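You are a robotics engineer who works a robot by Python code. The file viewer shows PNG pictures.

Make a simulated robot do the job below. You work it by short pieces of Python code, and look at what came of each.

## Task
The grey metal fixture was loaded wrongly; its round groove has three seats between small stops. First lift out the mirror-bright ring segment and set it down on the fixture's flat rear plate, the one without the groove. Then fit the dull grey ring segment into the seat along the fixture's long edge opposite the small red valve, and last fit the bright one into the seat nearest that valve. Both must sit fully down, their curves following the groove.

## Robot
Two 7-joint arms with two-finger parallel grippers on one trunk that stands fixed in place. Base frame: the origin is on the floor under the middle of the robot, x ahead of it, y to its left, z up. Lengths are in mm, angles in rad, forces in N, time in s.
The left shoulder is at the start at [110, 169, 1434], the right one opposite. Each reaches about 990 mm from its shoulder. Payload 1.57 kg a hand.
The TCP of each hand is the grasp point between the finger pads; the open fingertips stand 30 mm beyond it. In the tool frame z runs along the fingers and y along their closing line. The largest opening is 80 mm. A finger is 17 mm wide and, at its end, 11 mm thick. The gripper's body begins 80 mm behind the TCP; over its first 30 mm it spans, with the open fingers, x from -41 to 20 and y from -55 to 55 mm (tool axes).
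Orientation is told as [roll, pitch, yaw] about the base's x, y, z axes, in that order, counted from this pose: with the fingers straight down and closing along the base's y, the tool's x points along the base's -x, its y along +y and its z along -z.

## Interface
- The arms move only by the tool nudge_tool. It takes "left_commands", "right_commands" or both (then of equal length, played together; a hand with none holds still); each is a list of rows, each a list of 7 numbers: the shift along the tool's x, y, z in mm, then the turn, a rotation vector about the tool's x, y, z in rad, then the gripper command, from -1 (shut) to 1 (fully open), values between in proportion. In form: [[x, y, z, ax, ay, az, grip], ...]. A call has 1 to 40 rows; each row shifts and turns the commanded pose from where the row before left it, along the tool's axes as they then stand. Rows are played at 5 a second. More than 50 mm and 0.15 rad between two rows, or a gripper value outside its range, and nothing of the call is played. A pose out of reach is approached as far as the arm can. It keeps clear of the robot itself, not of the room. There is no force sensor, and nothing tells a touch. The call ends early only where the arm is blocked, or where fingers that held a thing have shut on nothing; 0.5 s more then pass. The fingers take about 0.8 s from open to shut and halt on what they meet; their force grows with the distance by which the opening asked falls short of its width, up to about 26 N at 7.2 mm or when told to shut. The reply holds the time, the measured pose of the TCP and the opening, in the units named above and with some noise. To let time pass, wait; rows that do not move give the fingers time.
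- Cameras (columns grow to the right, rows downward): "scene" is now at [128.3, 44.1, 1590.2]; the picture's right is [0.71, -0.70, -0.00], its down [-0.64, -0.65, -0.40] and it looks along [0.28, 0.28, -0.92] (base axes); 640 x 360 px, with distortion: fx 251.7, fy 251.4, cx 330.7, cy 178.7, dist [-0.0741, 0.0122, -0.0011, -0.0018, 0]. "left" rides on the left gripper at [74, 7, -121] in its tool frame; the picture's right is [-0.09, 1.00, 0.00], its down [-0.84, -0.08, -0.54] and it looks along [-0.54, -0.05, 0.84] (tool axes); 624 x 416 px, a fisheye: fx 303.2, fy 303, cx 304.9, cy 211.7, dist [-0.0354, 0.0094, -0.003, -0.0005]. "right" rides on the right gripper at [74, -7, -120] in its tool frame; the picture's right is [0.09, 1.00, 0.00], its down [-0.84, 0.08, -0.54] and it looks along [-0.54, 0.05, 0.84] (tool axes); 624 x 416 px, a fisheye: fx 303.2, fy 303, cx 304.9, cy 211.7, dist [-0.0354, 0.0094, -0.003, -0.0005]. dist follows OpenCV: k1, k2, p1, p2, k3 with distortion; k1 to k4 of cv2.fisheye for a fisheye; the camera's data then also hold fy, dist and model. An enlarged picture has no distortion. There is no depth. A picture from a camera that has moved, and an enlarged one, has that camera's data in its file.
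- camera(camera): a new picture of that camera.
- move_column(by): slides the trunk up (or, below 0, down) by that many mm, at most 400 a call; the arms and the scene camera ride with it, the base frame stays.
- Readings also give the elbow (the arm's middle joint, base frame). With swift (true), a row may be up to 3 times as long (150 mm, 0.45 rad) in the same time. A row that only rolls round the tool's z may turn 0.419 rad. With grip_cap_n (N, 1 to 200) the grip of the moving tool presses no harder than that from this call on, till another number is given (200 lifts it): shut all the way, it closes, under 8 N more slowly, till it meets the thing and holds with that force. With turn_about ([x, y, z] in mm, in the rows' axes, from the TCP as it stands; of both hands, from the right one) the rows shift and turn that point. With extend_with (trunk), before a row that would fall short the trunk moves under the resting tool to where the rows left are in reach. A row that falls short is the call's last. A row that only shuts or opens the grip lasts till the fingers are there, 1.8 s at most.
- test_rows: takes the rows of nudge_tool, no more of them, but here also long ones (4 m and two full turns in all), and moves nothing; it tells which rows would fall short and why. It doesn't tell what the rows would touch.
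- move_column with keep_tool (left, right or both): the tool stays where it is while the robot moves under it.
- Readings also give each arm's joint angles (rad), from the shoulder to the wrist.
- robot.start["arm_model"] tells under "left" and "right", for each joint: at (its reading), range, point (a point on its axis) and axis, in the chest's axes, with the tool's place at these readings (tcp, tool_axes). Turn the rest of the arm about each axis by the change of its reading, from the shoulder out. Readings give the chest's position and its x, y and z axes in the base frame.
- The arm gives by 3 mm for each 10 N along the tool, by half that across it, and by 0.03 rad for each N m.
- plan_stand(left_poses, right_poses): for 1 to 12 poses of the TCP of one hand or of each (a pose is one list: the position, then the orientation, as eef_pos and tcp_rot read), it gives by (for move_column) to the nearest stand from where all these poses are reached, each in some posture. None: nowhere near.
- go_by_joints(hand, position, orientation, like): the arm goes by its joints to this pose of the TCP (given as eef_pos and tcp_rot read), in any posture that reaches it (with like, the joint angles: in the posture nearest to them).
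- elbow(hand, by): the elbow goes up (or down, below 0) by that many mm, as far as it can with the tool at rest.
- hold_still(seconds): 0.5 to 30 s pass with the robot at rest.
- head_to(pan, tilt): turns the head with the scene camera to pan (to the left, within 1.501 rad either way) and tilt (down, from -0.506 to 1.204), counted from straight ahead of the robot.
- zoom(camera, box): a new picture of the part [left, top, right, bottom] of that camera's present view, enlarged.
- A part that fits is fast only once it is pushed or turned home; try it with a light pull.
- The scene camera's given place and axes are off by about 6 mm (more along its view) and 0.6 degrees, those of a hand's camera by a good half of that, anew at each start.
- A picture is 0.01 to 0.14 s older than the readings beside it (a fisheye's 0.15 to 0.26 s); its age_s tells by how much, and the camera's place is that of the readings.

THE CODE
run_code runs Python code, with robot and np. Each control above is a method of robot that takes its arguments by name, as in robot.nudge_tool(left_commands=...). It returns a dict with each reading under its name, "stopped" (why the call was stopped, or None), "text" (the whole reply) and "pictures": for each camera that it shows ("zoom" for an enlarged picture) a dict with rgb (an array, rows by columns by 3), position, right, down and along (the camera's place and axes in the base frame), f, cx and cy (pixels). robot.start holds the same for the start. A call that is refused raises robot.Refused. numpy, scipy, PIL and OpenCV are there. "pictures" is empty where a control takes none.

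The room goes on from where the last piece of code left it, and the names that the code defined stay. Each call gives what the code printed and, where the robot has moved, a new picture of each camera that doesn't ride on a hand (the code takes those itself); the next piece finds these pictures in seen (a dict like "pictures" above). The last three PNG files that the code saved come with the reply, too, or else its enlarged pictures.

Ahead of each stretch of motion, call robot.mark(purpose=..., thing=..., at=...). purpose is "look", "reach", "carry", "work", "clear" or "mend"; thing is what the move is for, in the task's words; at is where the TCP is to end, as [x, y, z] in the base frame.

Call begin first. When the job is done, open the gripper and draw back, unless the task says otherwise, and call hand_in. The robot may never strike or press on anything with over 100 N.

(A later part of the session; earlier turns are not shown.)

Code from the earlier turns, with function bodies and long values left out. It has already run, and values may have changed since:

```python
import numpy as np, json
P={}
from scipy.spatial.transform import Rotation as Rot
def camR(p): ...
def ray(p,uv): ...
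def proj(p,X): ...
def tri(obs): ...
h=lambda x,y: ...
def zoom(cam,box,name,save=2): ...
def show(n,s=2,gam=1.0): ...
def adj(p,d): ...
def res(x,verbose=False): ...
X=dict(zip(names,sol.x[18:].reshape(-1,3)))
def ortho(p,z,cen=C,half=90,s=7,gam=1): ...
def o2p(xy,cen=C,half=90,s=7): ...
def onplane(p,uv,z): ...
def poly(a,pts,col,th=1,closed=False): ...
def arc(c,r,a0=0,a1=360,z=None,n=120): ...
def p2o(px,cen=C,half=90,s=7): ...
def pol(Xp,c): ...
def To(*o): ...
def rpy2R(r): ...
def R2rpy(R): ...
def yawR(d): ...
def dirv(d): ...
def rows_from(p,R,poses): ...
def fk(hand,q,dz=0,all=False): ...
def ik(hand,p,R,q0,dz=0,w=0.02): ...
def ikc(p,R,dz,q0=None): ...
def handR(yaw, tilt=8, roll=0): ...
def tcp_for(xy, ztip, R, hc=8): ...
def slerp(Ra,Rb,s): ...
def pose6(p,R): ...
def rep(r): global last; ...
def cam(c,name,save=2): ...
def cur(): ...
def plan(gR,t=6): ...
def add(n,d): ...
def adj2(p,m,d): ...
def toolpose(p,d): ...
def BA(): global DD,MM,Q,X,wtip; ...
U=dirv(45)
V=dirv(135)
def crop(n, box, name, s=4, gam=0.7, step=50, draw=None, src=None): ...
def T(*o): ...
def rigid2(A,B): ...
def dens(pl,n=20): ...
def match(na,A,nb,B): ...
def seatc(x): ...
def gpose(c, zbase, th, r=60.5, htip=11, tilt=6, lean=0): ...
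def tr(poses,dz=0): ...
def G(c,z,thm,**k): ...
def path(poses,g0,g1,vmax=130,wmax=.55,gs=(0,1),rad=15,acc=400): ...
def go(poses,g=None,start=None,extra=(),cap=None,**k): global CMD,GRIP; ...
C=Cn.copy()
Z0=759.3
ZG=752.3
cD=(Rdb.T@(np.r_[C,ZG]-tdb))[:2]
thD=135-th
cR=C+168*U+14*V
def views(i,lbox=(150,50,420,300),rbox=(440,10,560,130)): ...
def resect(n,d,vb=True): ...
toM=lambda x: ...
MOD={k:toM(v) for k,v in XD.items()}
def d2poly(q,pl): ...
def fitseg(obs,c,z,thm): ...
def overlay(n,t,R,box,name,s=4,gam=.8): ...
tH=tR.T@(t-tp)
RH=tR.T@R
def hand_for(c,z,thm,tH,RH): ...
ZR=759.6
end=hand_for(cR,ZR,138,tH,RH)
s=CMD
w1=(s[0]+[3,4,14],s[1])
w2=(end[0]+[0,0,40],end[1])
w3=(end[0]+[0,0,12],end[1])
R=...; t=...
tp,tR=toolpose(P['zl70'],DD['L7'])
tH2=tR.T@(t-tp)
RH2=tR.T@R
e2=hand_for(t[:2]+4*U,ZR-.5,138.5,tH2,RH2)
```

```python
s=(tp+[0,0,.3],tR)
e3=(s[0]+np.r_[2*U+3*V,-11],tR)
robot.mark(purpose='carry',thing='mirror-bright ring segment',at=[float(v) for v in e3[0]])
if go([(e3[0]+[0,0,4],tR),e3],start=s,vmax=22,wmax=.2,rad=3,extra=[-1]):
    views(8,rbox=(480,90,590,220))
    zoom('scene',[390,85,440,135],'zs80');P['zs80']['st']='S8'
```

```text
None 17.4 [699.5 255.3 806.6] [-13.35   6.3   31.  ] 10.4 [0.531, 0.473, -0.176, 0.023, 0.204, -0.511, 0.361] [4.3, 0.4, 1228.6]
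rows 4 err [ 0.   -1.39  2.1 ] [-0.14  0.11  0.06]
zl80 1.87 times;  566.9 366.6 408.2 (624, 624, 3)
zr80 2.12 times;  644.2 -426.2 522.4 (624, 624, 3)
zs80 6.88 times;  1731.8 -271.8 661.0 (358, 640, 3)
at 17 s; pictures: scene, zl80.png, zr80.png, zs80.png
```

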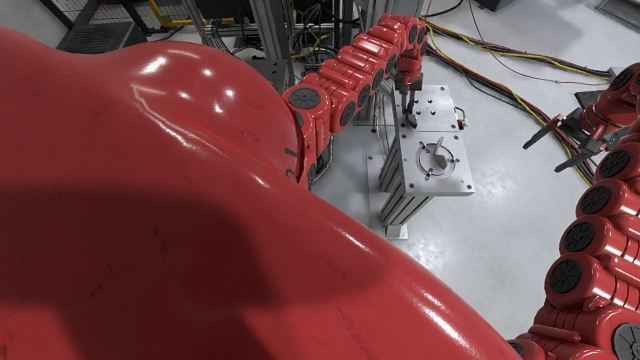

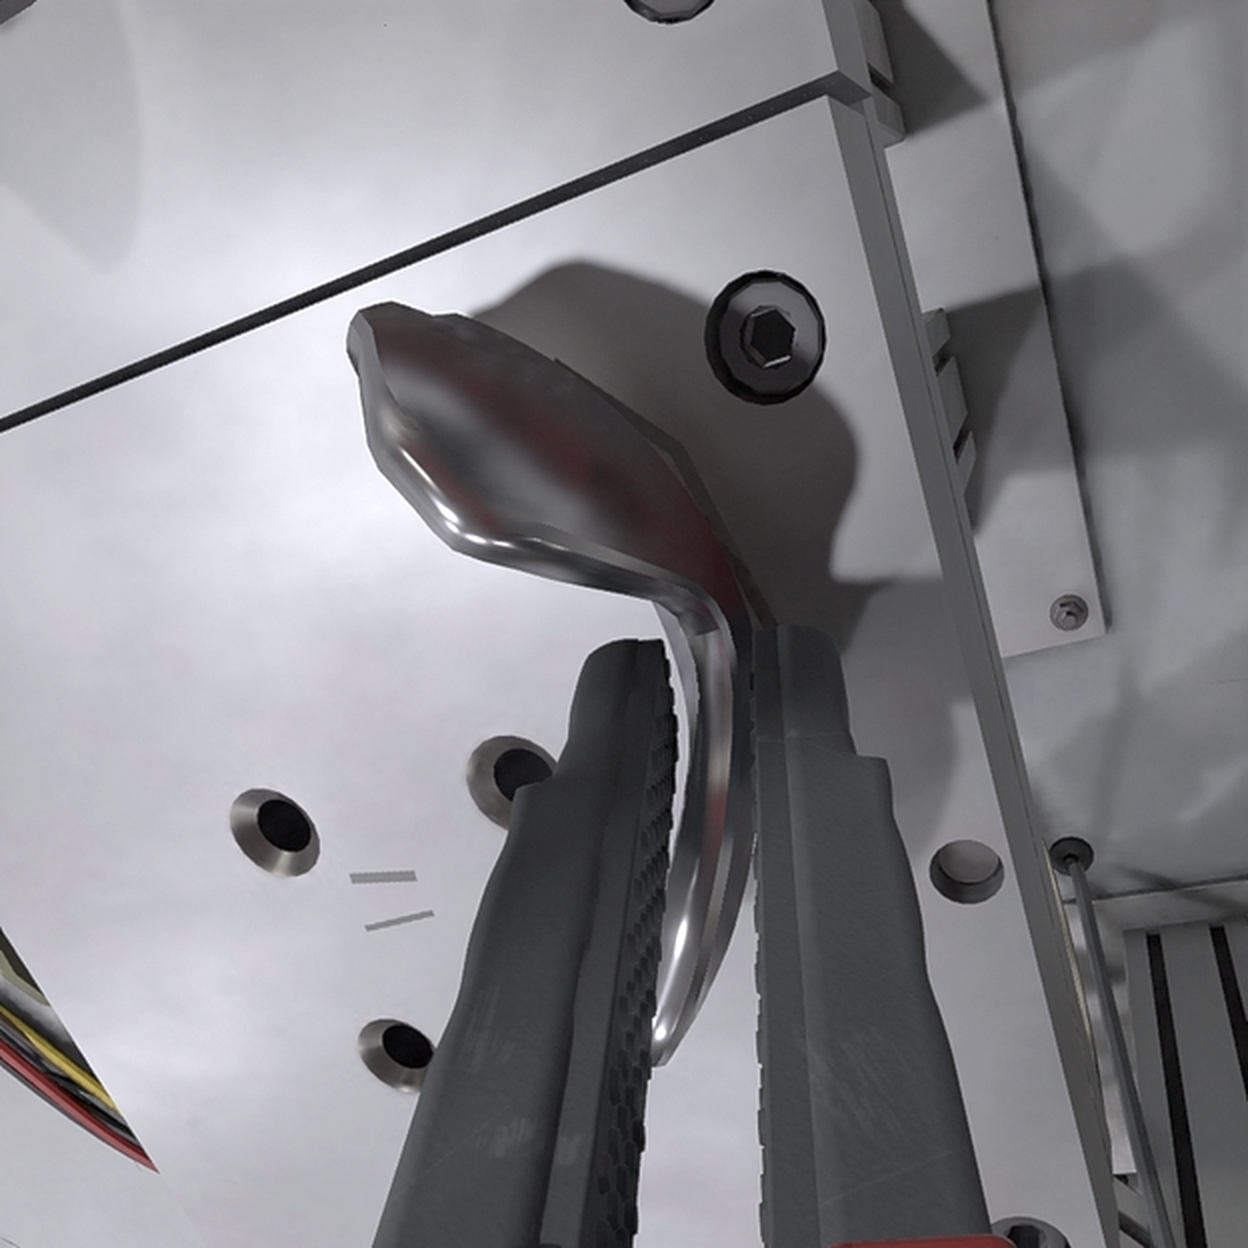

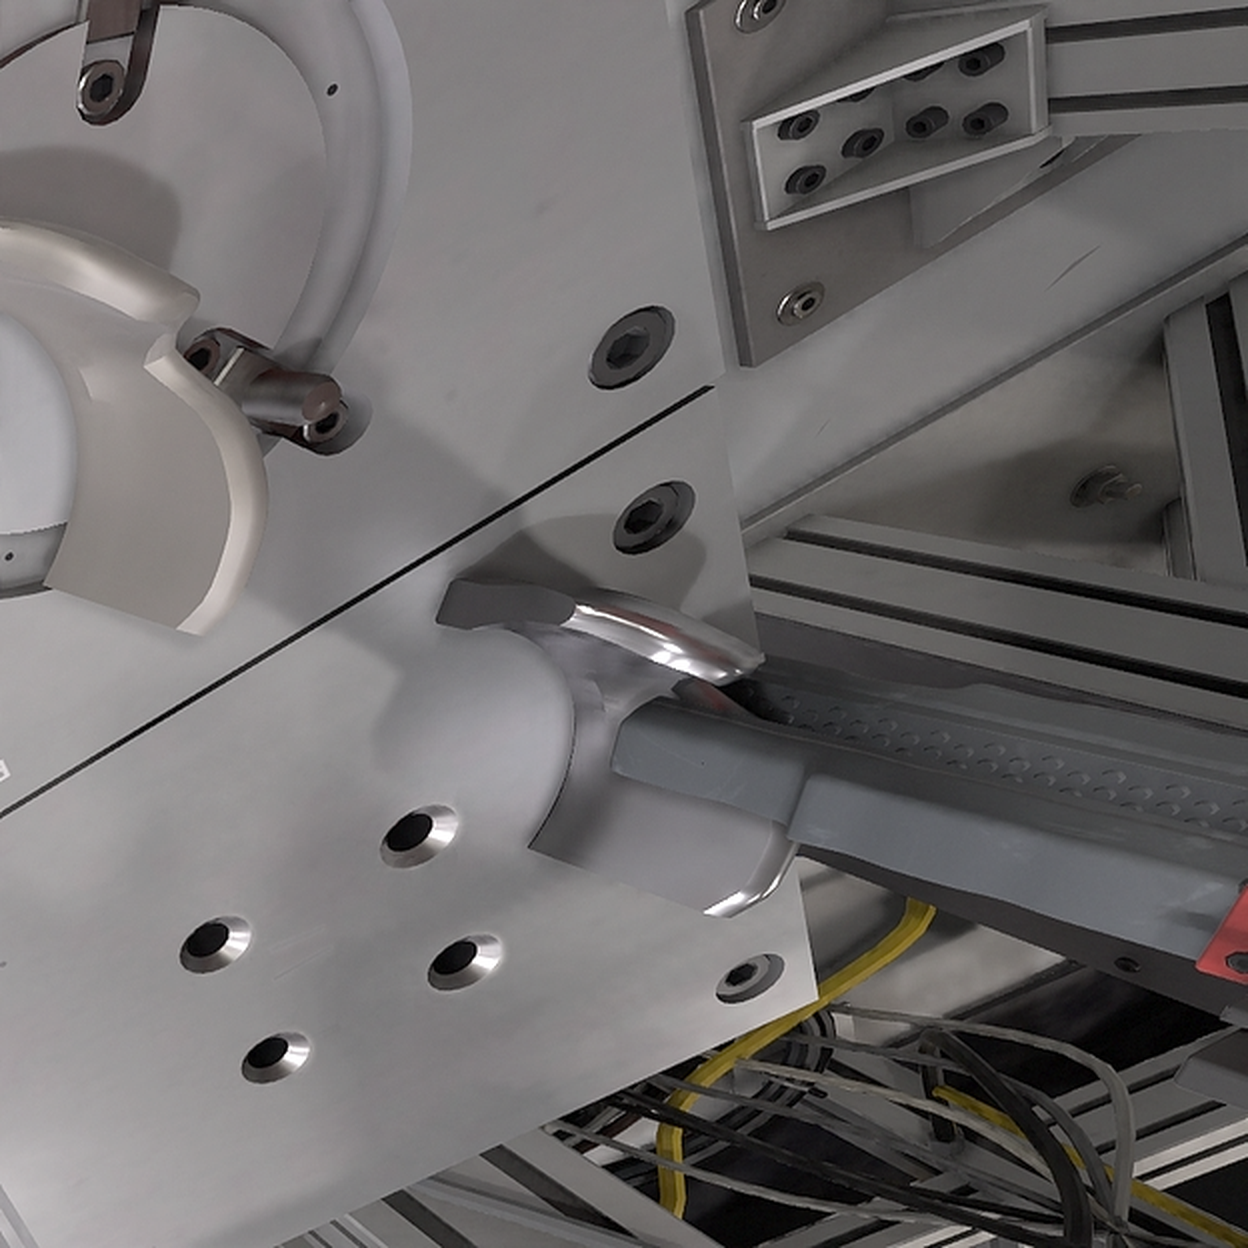

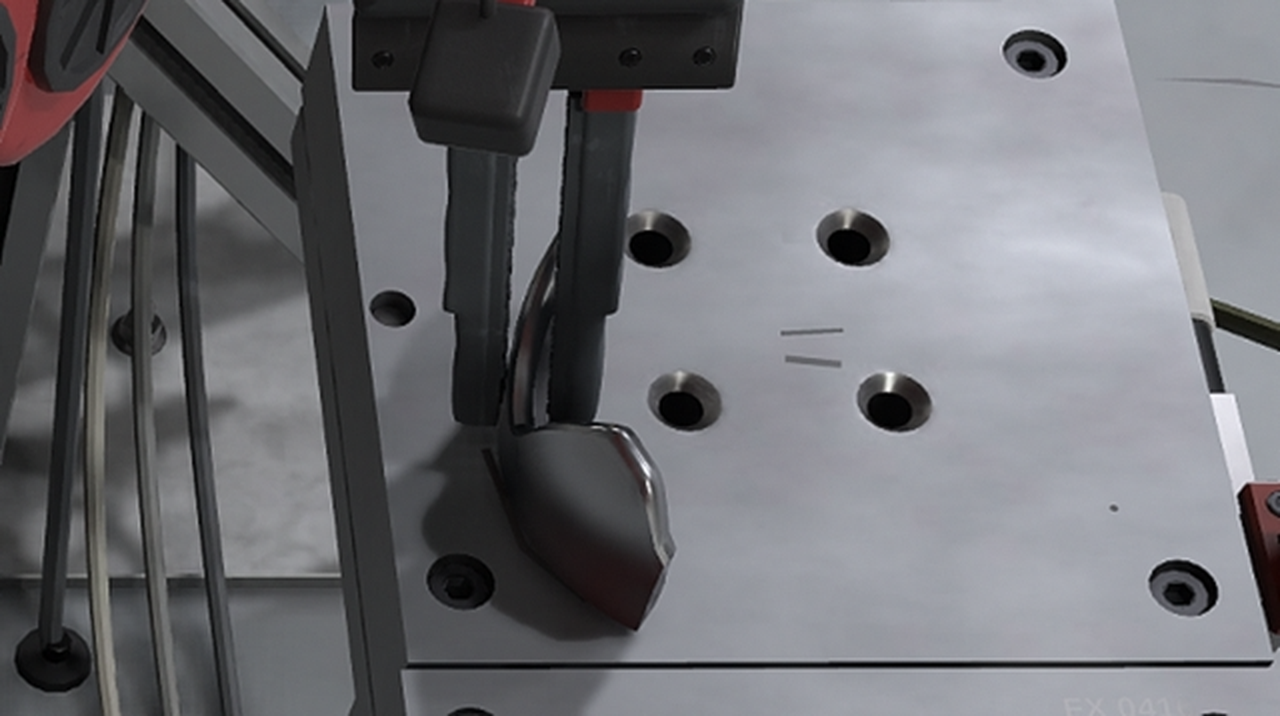

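```python
resect('zl80',dict(E=(769,335),h2=(275,832),c=(837,69),h4=(399,1055)))
resect('zr80',dict(s2i=(102,89),g2=(9,556),C=(628,347),E=(651,518),h1=(420,836),h2=(216,944),h3=(465,962),h4=(276,1058),H=(748,978),e=(819,997)))
t,R=fitseg([('zl80','vi',690,636),('zl80','pk',452,549),('zl80','nbo',464,316),('zr80','fti',703,912),('zr80','nbi',436,622),('zr80','nbo',451,580),('zr80','fbi',528,846),('zl80','ic',378,470),('zl80','ic',600,591),('zr80','ib',575,730)],cR,ZR,138)
tBR,RBR=t,R;cR2=t[:2].copy();thR=np.degrees(np.arctan2(R[1,0],R[0,0]));print(cR2,thR)
tp,tR=toolpose(P['zl80'],DD['L8']);print(tp)
def G2(c,z,thm,off=28,**k):
    kk=dict(r=58.3,htip=10.5,tilt=0,lean=0);kk.update(k);return gpose(c,z,thm+off,**kk)
up=(tp-48*tR[:,2],tR)
for tilt in [0,-3,3]:
  for lean in [0,3]:
    k=dict(tilt=tilt,lean=lean)
    print(tilt,lean,tr([up,G2(cD,Z0+52,thD,**k),G2(cD,Z0,thD,**k),G2(cD,Z0+28,thD,**k),G2(C,ZG+35,135,**k),G2(C,ZG,135,**k),G2(C,ZG+50,135,**k),G2(cR2,ZR+52,thR,**k),G2(cR2,ZR,thR,**k),G2(cR2,ZR+55,thR,**k),G2(C,ZG+40,15,**k),G2(C,ZG-2,15,**k),G2(C,ZG+110,15,**k)]))
```

```text
zl80 resect [ 0.62  0.38 -0.97] [ 0.02 -0.03 -0.04] max px 2.265
zr80 resect [-0.21 -0.35  0.34] [-0.11  0.12  0.12] max px 1.26
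res [ 0.8  0.4 -0.1  0.9 -0.6 -1.4 -0.9  0.4 -1.3  0.   0.1  0.2  2.2  1.6  0.3  0.9  0.2]
rot about radial,tangent,z [-0.6  -0.01  0.63]
 base -52 r,th [61.66 -2.13] h 1.05
 base 0 r,th [57.9  -4.38] h 0.58
 base 52 r,th [53.73 -2.85] h 0.1
[738.88 203.11] 138.626079119677
[699.48 256.23 805.98]
0 0 row 5, 7, 8 short by 11.0
0 3 row 7, 8 short by 8.0
-3 0 row 7, 8 short by 17.0
-3 3 ok
3 0 row 7, 8 short by 13.0
3 3 ok
at 17 s; pictures: scene
```

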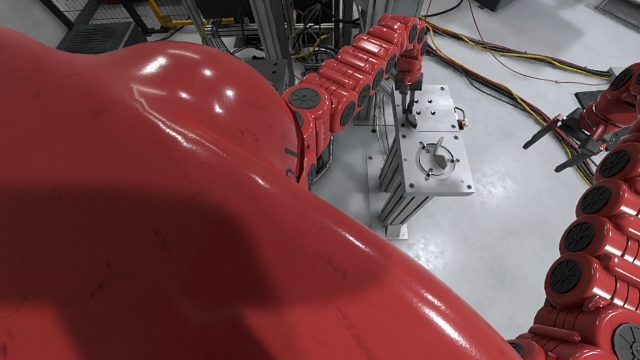

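```python
for dz in [30,45,60]:
  for tilt in [0,3]:
    for lean in [-3,0,3]:
      k=dict(tilt=tilt,lean=lean)
      print(dz,tilt,lean,tr([G2(cD,Z0+52,thD,**k),G2(cD,Z0,thD,**k),G2(cD,Z0+28,thD,**k),G2(C,ZG+35,135,**k),G2(C,ZG,135,**k),G2(C,ZG+50,135,**k),G2(cR2,ZR+52,thR,**k),G2(cR2,ZR,thR,**k),G2(cR2,ZR+55,thR,**k),G2(C,ZG+40,15,**k),G2(C,ZG-2,15,**k),G2(C,ZG+110,15,**k)],dz))
```

```text
30 0 -3 ok
30 0 0 ok
30 0 3 ok
30 3 -3 ok
30 3 0 ok
30 3 3 ok
45 0 -3 ok
45 0 0 ok
45 0 3 ok
45 3 -3 ok
45 3 0 ok
45 3 3 ok
60 0 -3 ok
60 0 0 ok
60 0 3 ok
60 3 -3 ok
60 3 0 ok
60 3 3 ok
at 17 s; pictures: scene
```

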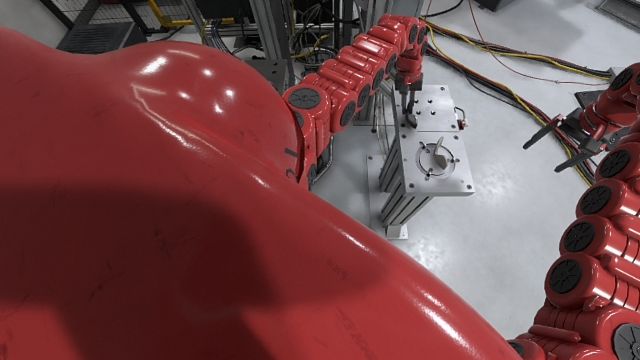

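```python
robot.mark(purpose='clear',thing='mirror-bright ring segment',at=[float(v) for v in tp+[0,0,45]])
rep(robot.nudge_tool(left_commands=[[0,0,0,0,0,0,-.1]]));GRIP=-.1
rep(robot.move_column(by=45))
gD2=G2(cD,Z0,thD)
robot.mark(purpose='reach',thing='dull grey ring segment',at=[float(v) for v in gD2[0]])
p,Rc=cur();a=G2(cD,Z0+68,thD)
if go([((p+a[0])/2+[0,0,8],slerp(Rc,a[1],.55)),a,G2(cD,Z0+16,thD)],vmax=150,wmax=.6,rad=15,extra=[-.1]):
    views(9,rbox=(415,10,545,135))
    zoom('scene',[385,90,445,145],'zs90');P['zs90']['st']='S9'
```

```text
None 19.0 [698.2 254.9 803.6] [-13.35   6.3   31.  ] 35.6 [0.546, 0.471, -0.187, 0.024, 0.197, -0.511, 0.368] [4.5, 0.8, 1228.5]
None 20.3 [698.3 253.8 849.4] [-13.35   6.3   31.  ] 35.6 [0.548, 0.469, -0.188, 0.024, 0.197, -0.511, 0.37] [4.8, -0.1, 1274.9]
None 24.2 [624.   55.9 815.5] [ 0.11 -0.23 73.51] 35.6 [0.534, 0.574, -0.545, -0.147, 0.152, -0.354, 1.759] [4.5, 0.2, 1272.6]
rows 12 err [-0.4   0.73 -0.3 ] [ 0.25  0.04 -0.04]
zl90 1.87 times;  566.9 366.6 408.2 (624, 624, 3)
zr90 2.04 times;  619.1 -242.8 760.6 (624, 624, 3)
zs90 6.27 times;  1579.4 -219.8 570.8 (358, 640, 3)
at 24 s; pictures: scene, zl90.png, zr90.png, zs90.png
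```

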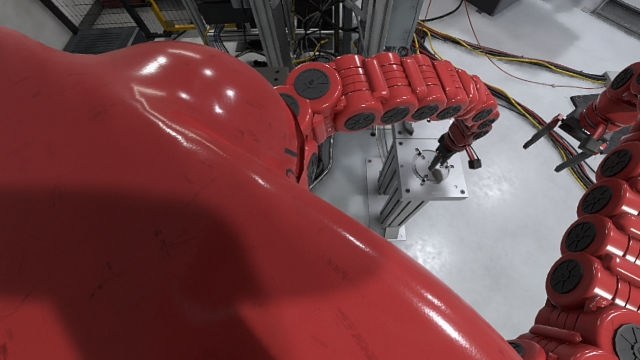

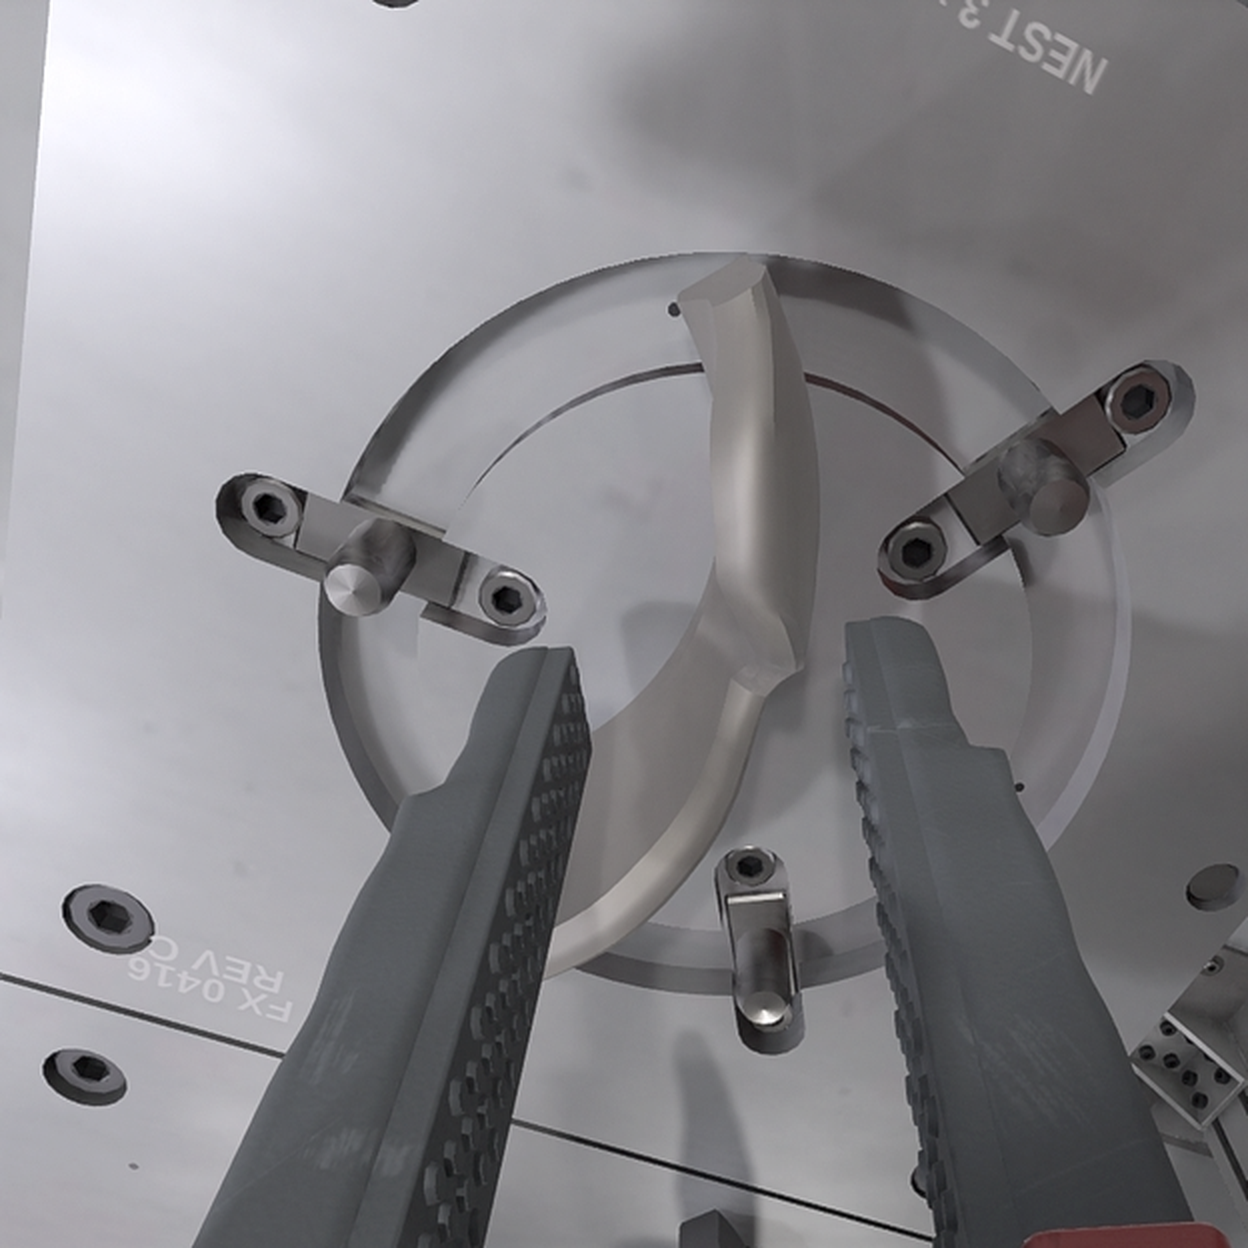

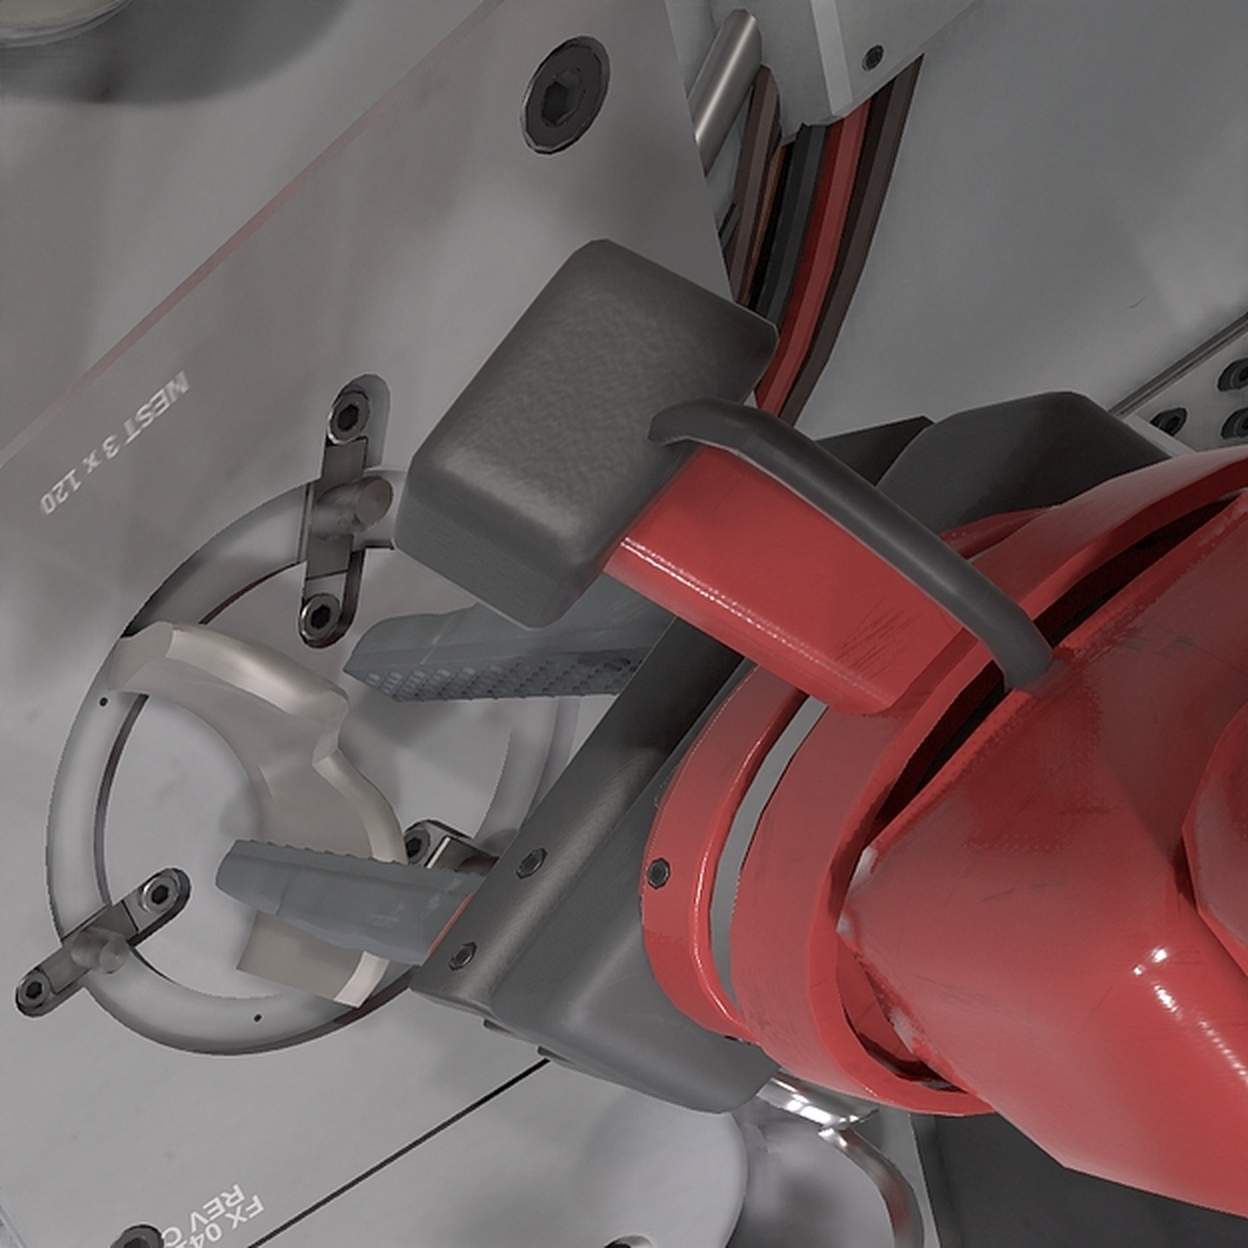

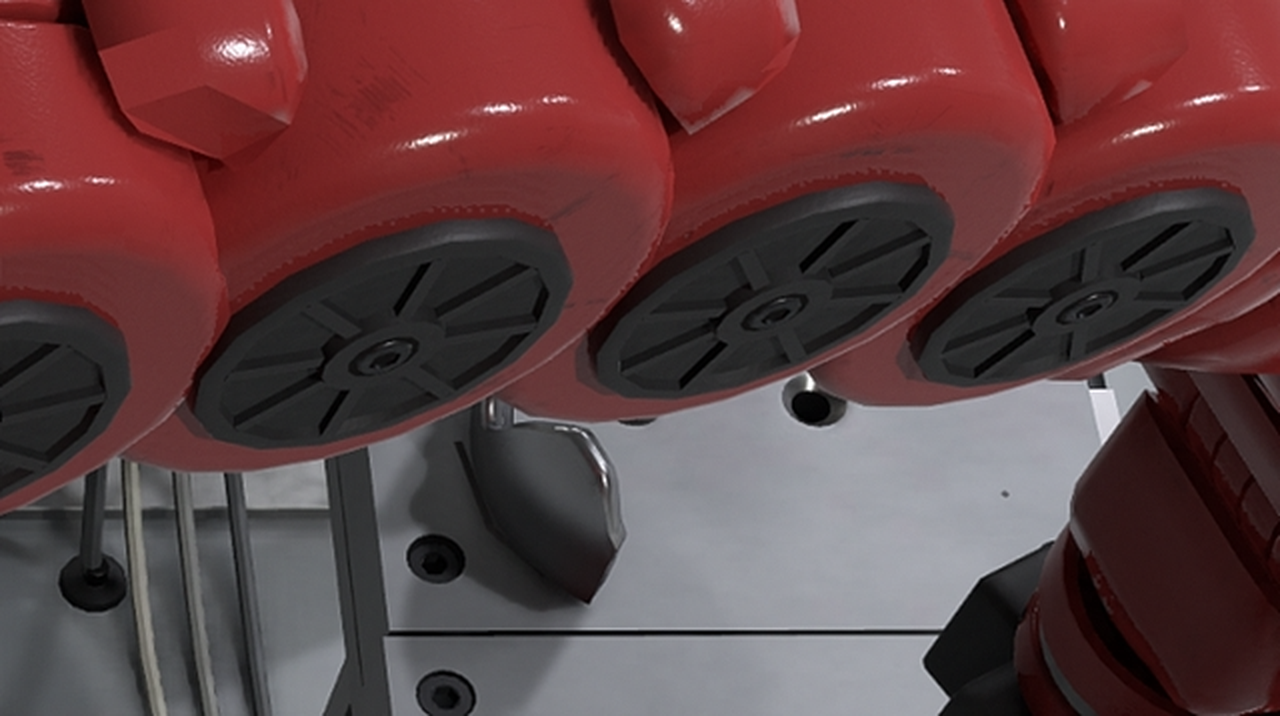

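```python
X['g3']=np.r_[C+57.93*dirv(135),752.37]
resect('zl90',dict(s2o=(1138,399),s2i=(917,550),s1i=(508,599),s1o=(269,509),pin1=(352,590),pin2=(1060,506),g1=(674,309.5),s3i=(751,865),pin3=(765,1009),D=(110,917),G=(87,1074),g3=(1020,787)))
resect('zr90',dict(A=(562,95),s2o=(349,414),s2i=(321,617),pin2=(372,502),g1=(103.5,702),g2=(257.5,1017.5),s1i=(160,893),s1o=(34,991)))
t,R=fitseg([('zl90','vi',731,676),('zl90','nbi',677,294),('zl90','nti',715,306),('zr90','vi',312,764),('zr90','fti',333,999),('zr90','fbi',237,969),('zr90','nbi',106,691),('zl90','ic',700,790),('zl90','ic',640,872),('zl90','ib',650,677),('zl90','ib',610,720),('zr90','ib',255,800)],cD,Z0,thD)
tp,tR=toolpose(P['zl90'],DD['L9']);print(tp,np.degrees(R2rpy(tR)),t,t[:2]-cD)
for sx in (1,-1):
    for sy in (1,-1):w=R.T@(tp+tR@[8*sx,17.8*sy,30]-t);print(sx,sy,w,pol(w,np.zeros(2)))
for k in ['nbi','nbo','fbi']:print(k,pol(R@MOD[k]+t,C))
overlay('zl90',t,R,(500,200,950,1050),'c1',3);overlay('zr90',t,R,(50,550,500,1050),'c2')
zoom('scene',[400,138,465,198],'zs91');P['zs91']['st']='S9'
pp=path([(np.array([698.3,253.8,849.4]),Rc),((p+a[0])/2+[0,0,8],slerp(Rc,a[1],.55)),a,G2(cD,Z0+16,thD)],0,0,vmax=150,wmax=.6,rad=15)
for q in pp:print(q[0],np.degrees(R2rpy(q[1])))
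print(last['text'])
```

```text
zl90 resect [-1.85  2.05 -1.22] [ 0.03 -0.01 -0.02] max px 1.255
zr90 resect [-0.13 -0.62  0.37] [-0.09  0.08 -0.06] max px 0.97
res [ 1.6  0.8  0.1 -1.2  0.1  0.6 -0.1  0.3  2.1 -1.   0.3  0.7 -0.2  0.1 -2.1 -2.1  1.  -0.4 -0.1]
rot about radial,tangent,z [-0.03 -0.2  -1.4 ]
 base -52 r,th [37.61 22.72] h -0.99
 base 0 r,th [61.9 25.2] h -0.94
 base 52 r,th [80.25 12.12] h -1.04
[622.74  57.36 815.01] [ 0.05 -0.24 73.42] [661.91  17.81 758.16] [-18.4  -20.85]
1 1 [67.47 16.14 26.6 ] [69.37 13.45]
1 -1 [36.41 -1.27 26.67] [ 36.43 358.  ]
-1 1 [75.29  2.18 26.63] [75.32  1.66]
-1 -1 [ 44.23 -15.23  26.71] [ 46.78 341.  ]
nbi [ 61.01 253.89]
nbo [ 65.45 245.65]
fbi [ 43.34 359.62]
zs91 5.82 times;  1464.9 -284.3 242.5 (358, 640, 3)
[695.69 246.77 850.62] [-12.76   6.25  32.68]
[687.86 225.73 854.26] [-11.01   6.01  37.71]
[677.79 198.68 858.95] [-8.81  5.47 44.16]
[667.73 171.64 863.63] [-6.69  4.68 50.58]
[657.62 144.46 866.66] [-4.8   3.74 56.54]
[647.43 117.07 867.05] [-3.2   2.75 61.81]
[637.23  89.67 867.38] [-1.72  1.61 67.02]
[627.41  63.26 866.65] [-0.39  0.4  72.02]
[624.4   55.17 846.14] [ 0.    0.   73.55]
[624.4   55.17 823.4 ] [ 0.    0.   73.55]
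[624.4   55.17 815.8 ] [ 0.    0.   73.55]
time_s: 24.2
left_eef_pos: [624.0, 55.9, 815.5]
left_tcp_rot: [0.002, -0.004, 1.283]
left_opening: 35.6
left_joint angles: [0.534, 0.574, -0.545, -0.147, 0.152, -0.354, 1.759]
left_elbow: [480.0, 129.7, 1187.9]
right_eef_pos: [700.1, -128.5, 1019.7]
right_tcp_rot: [0.004, 0.001, 0.001]
right_opening: 80.1
right_joint angles: [0.421, 0.534, -0.33, 0.112, 0.023, -0.679, 0.25]
right_elbow: [511.5, -175.8, 1242.5]
left joints allow a turn about the tool's z of: [4.712, -1.396]
trunk travel left (down, up): [-673.0, 217.0]
chest position: [4.5, 0.2, 1272.6]
chest axes: [[1.0, 0.0, -0.0036], [0.0, 1.0, 0.0001], [0.0036, -0.0001, 1.0]]
head pan, tilt: [0.792, 1.161]
at 24 s; pictures: c1.png, c2.png, zs91.png
```

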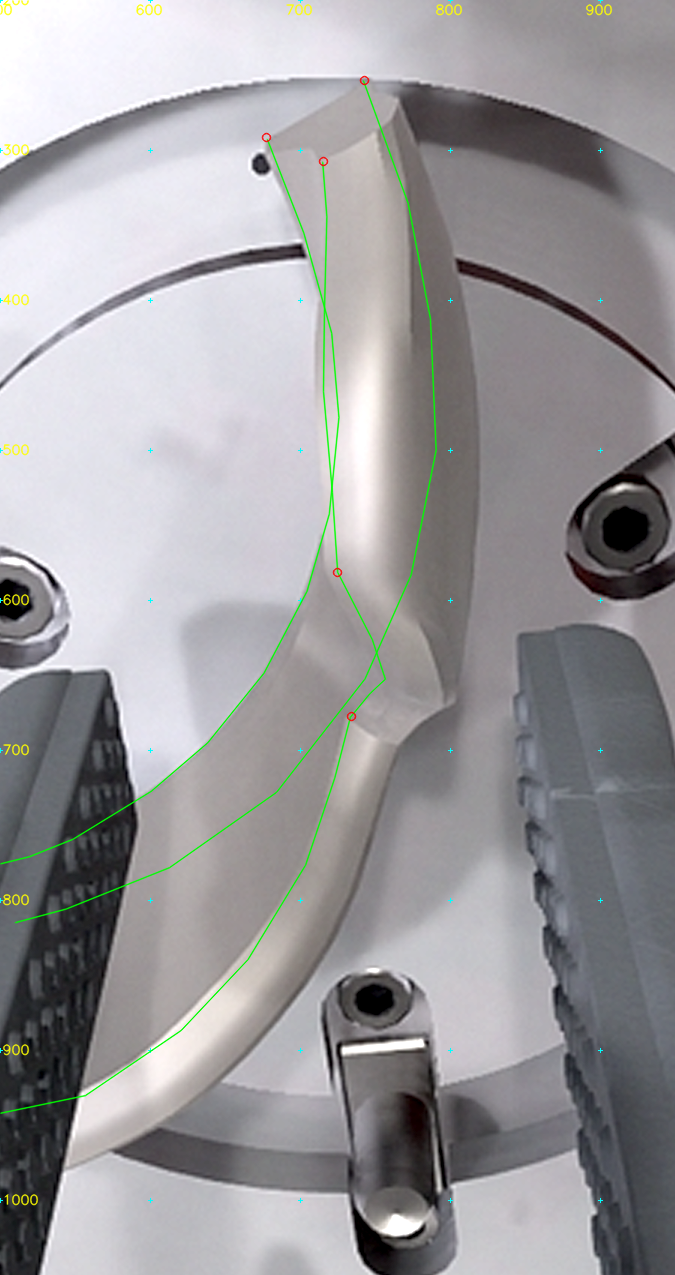

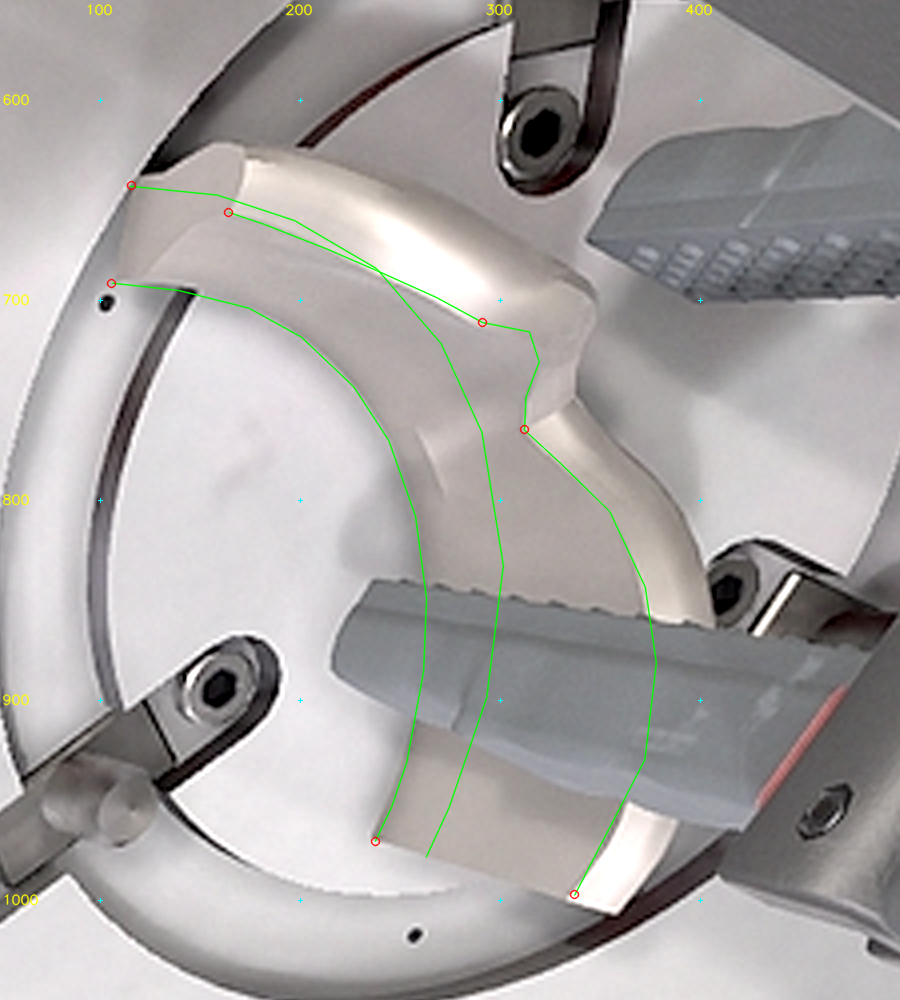

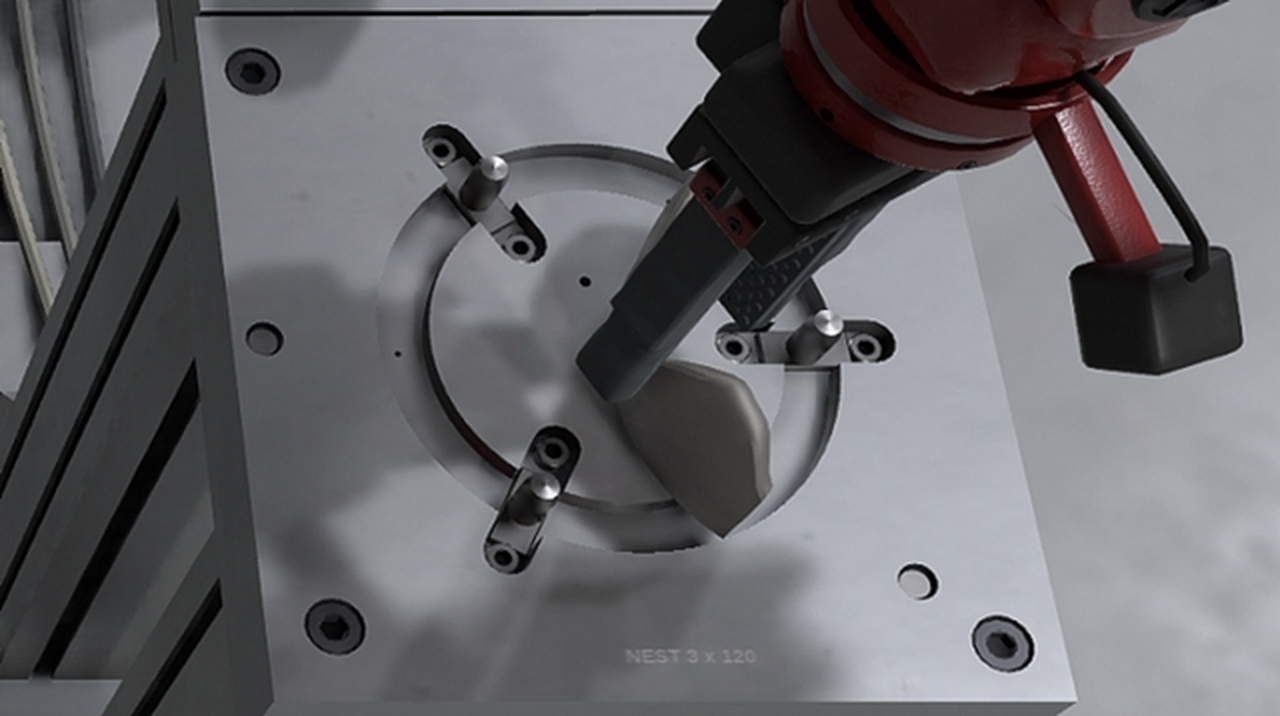

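```python
cD=t[:2].copy();thD=np.degrees(np.arctan2(R[1,0],R[0,0]))
gD2=G2(cD,Z0,thD,off=29)
robot.mark(purpose='mend',thing='dull grey ring segment',at=[float(v) for v in gD2[0]])
s=(tp+[.3,-.3,0],tR)
if go([(gD2[0]+[0,0,8],gD2[1]),gD2],g=-.4,gs=(.4,1),start=s,vmax=40,rad=6,extra=[-.4]):
    views(10,rbox=(415,10,545,135))
```

```text
None 25.8 [607.1  34.  799.6] [-0.34 -0.11 73.05] 23.7 [0.515, 0.574, -0.571, -0.161, 0.162, -0.33, 1.808] [4.5, 0.1, 1272.6]
rows 7 err [ 0.98 -0.71 -0.2 ] [ 0.01 -0.36 -0.1 ]
zl100 1.87 times;  566.9 366.6 408.2 (624, 624, 3)
zr100 2.04 times;  619.1 -242.8 760.6 (624, 624, 3)
at 26 s; pictures: scene, zl100.png, zr100.png
```

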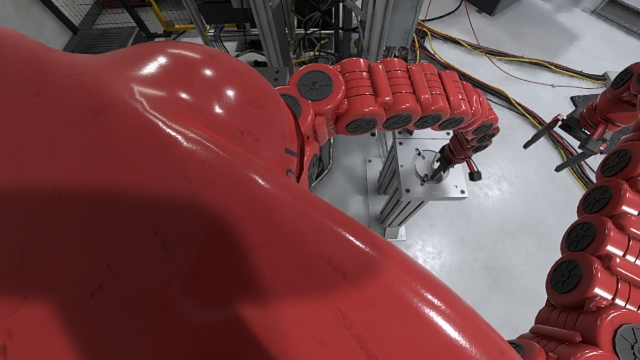

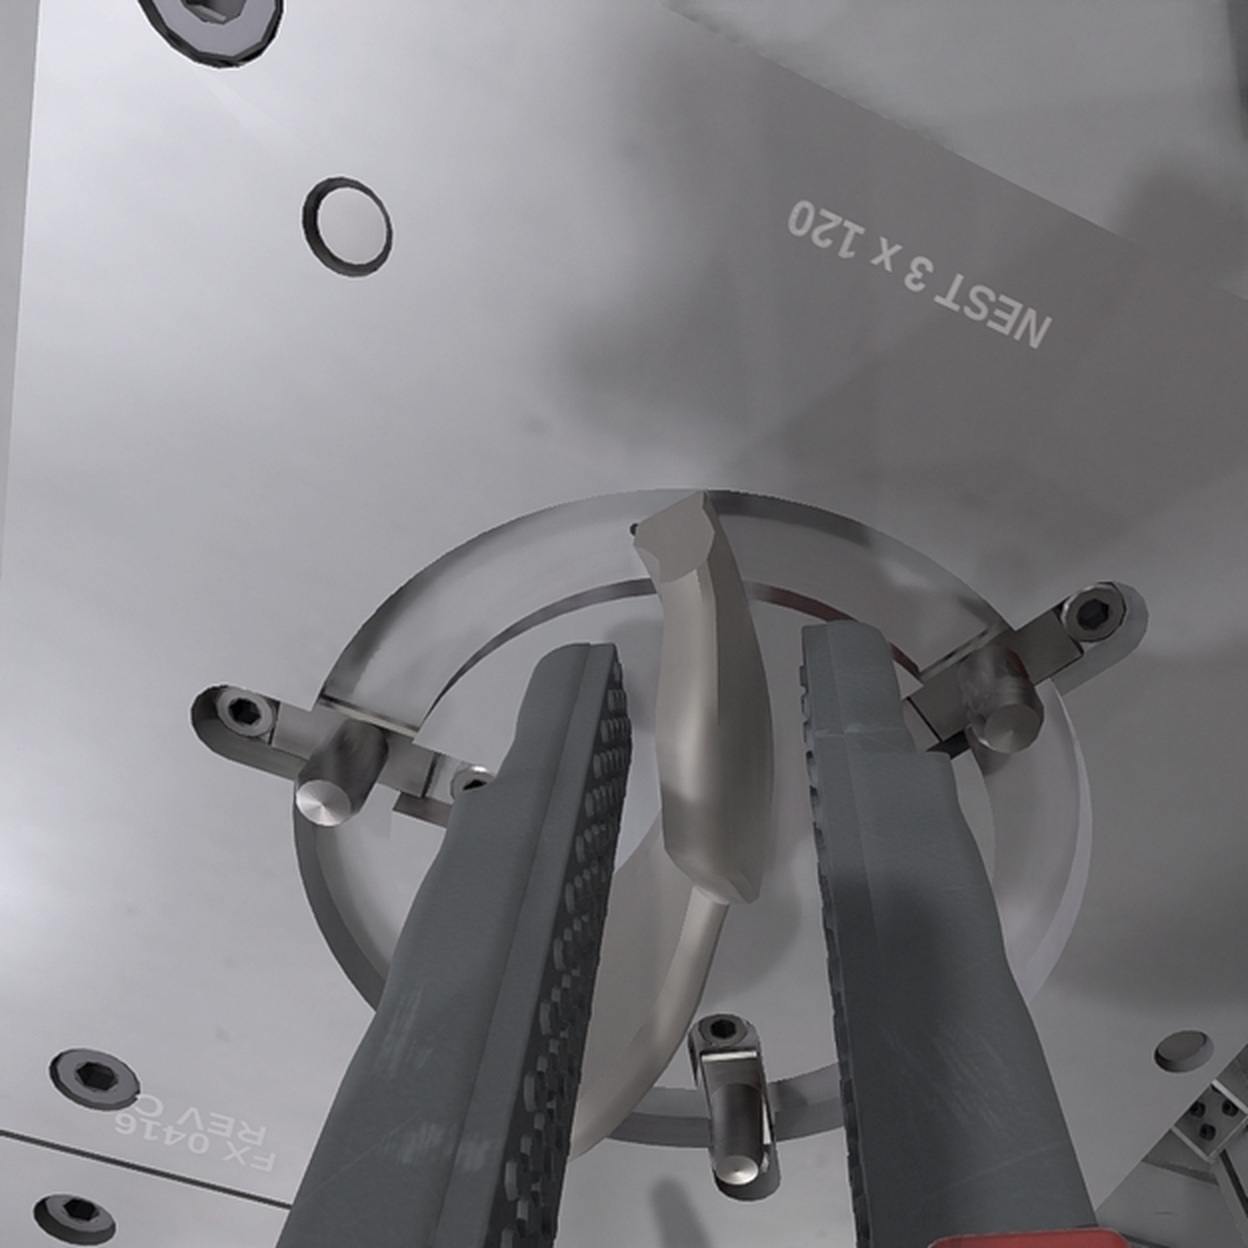

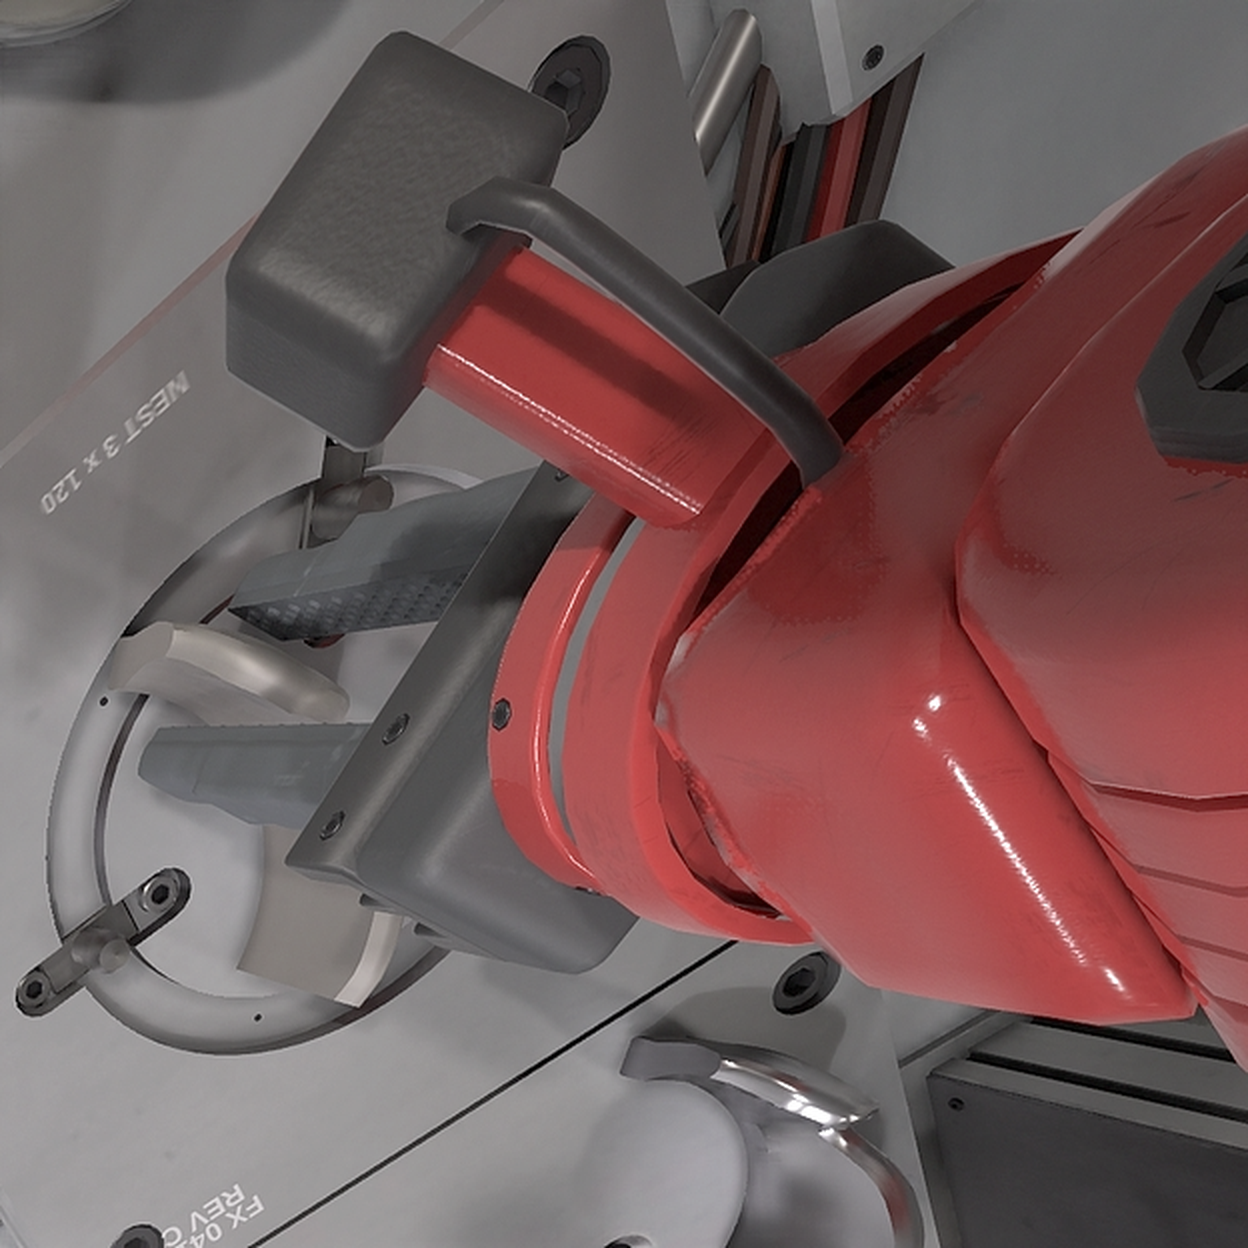

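```python
resect('zl100',dict(s2o=(1094,613),s1o=(247,713),pin1=(323,803),pin2=(1012,727),s3i=(722,1029),pin3=(737,1168),D=(96,1079),G=(77,1218),g1=(635,529)))
tp,tR=toolpose(P['zl100'],DD['L10']);print(tp,np.degrees(R2rpy(tR)),gD2[0])
robot.mark(purpose='reach',thing='dull grey ring segment',at=[float(v) for v in gD2[0]])
rep(robot.nudge_tool(left_commands=[[0,0,0,0,0,0,-1]]));GRIP=-1
if 6<last['left_opening']<16:
    robot.mark(purpose='carry',thing='dull grey ring segment',at=[float(v) for v in G2(C,ZG,135,off=29)[0]])
    go([(tp+[0,0,28],tR)],start=(tp,tR),vmax=45,acc=200,extra=[-1])
    views(11,rbox=(415,10,545,135),lbox=(150,70,420,320))
    zoom('scene',[400,138,465,198],'zs110');P['zs110']['st']='S11'
```

```text
zl100 resect [0.03 0.53 0.66] [ 0.07  0.02 -0.18] max px 2.025
[606.81  34.08 801.04] [-0.33 -0.08 72.98] [606.12  34.71 799.8 ]
None 26.6 [606.9  33.8 799.2] [-0.4   0.   72.99] 12.2 [0.513, 0.574, -0.571, -0.162, 0.161, -0.328, 1.808] [4.5, 0.1, 1272.6]
None 28.1 [606.7  32.7 826.5] [-0.11  0.34 73.11] 12.1 [0.581, 0.599, -0.62, -0.147, 0.243, -0.356, 1.808] [4.8, 0.1, 1272.5]
rows 6 err [-0.11 -1.38 -2.54] [-0.34  0.33  0.13]
zl110 1.93 times;  585.4 366.2 356.7 (624, 624, 3)
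zr110 2.04 times;  619.1 -242.8 760.6 (624, 624, 3)
zs110 5.82 times;  1464.9 -284.3 242.5 (358, 640, 3)
at 28 s; pictures: scene, zl110.png, zr110.png, zs110.png
```

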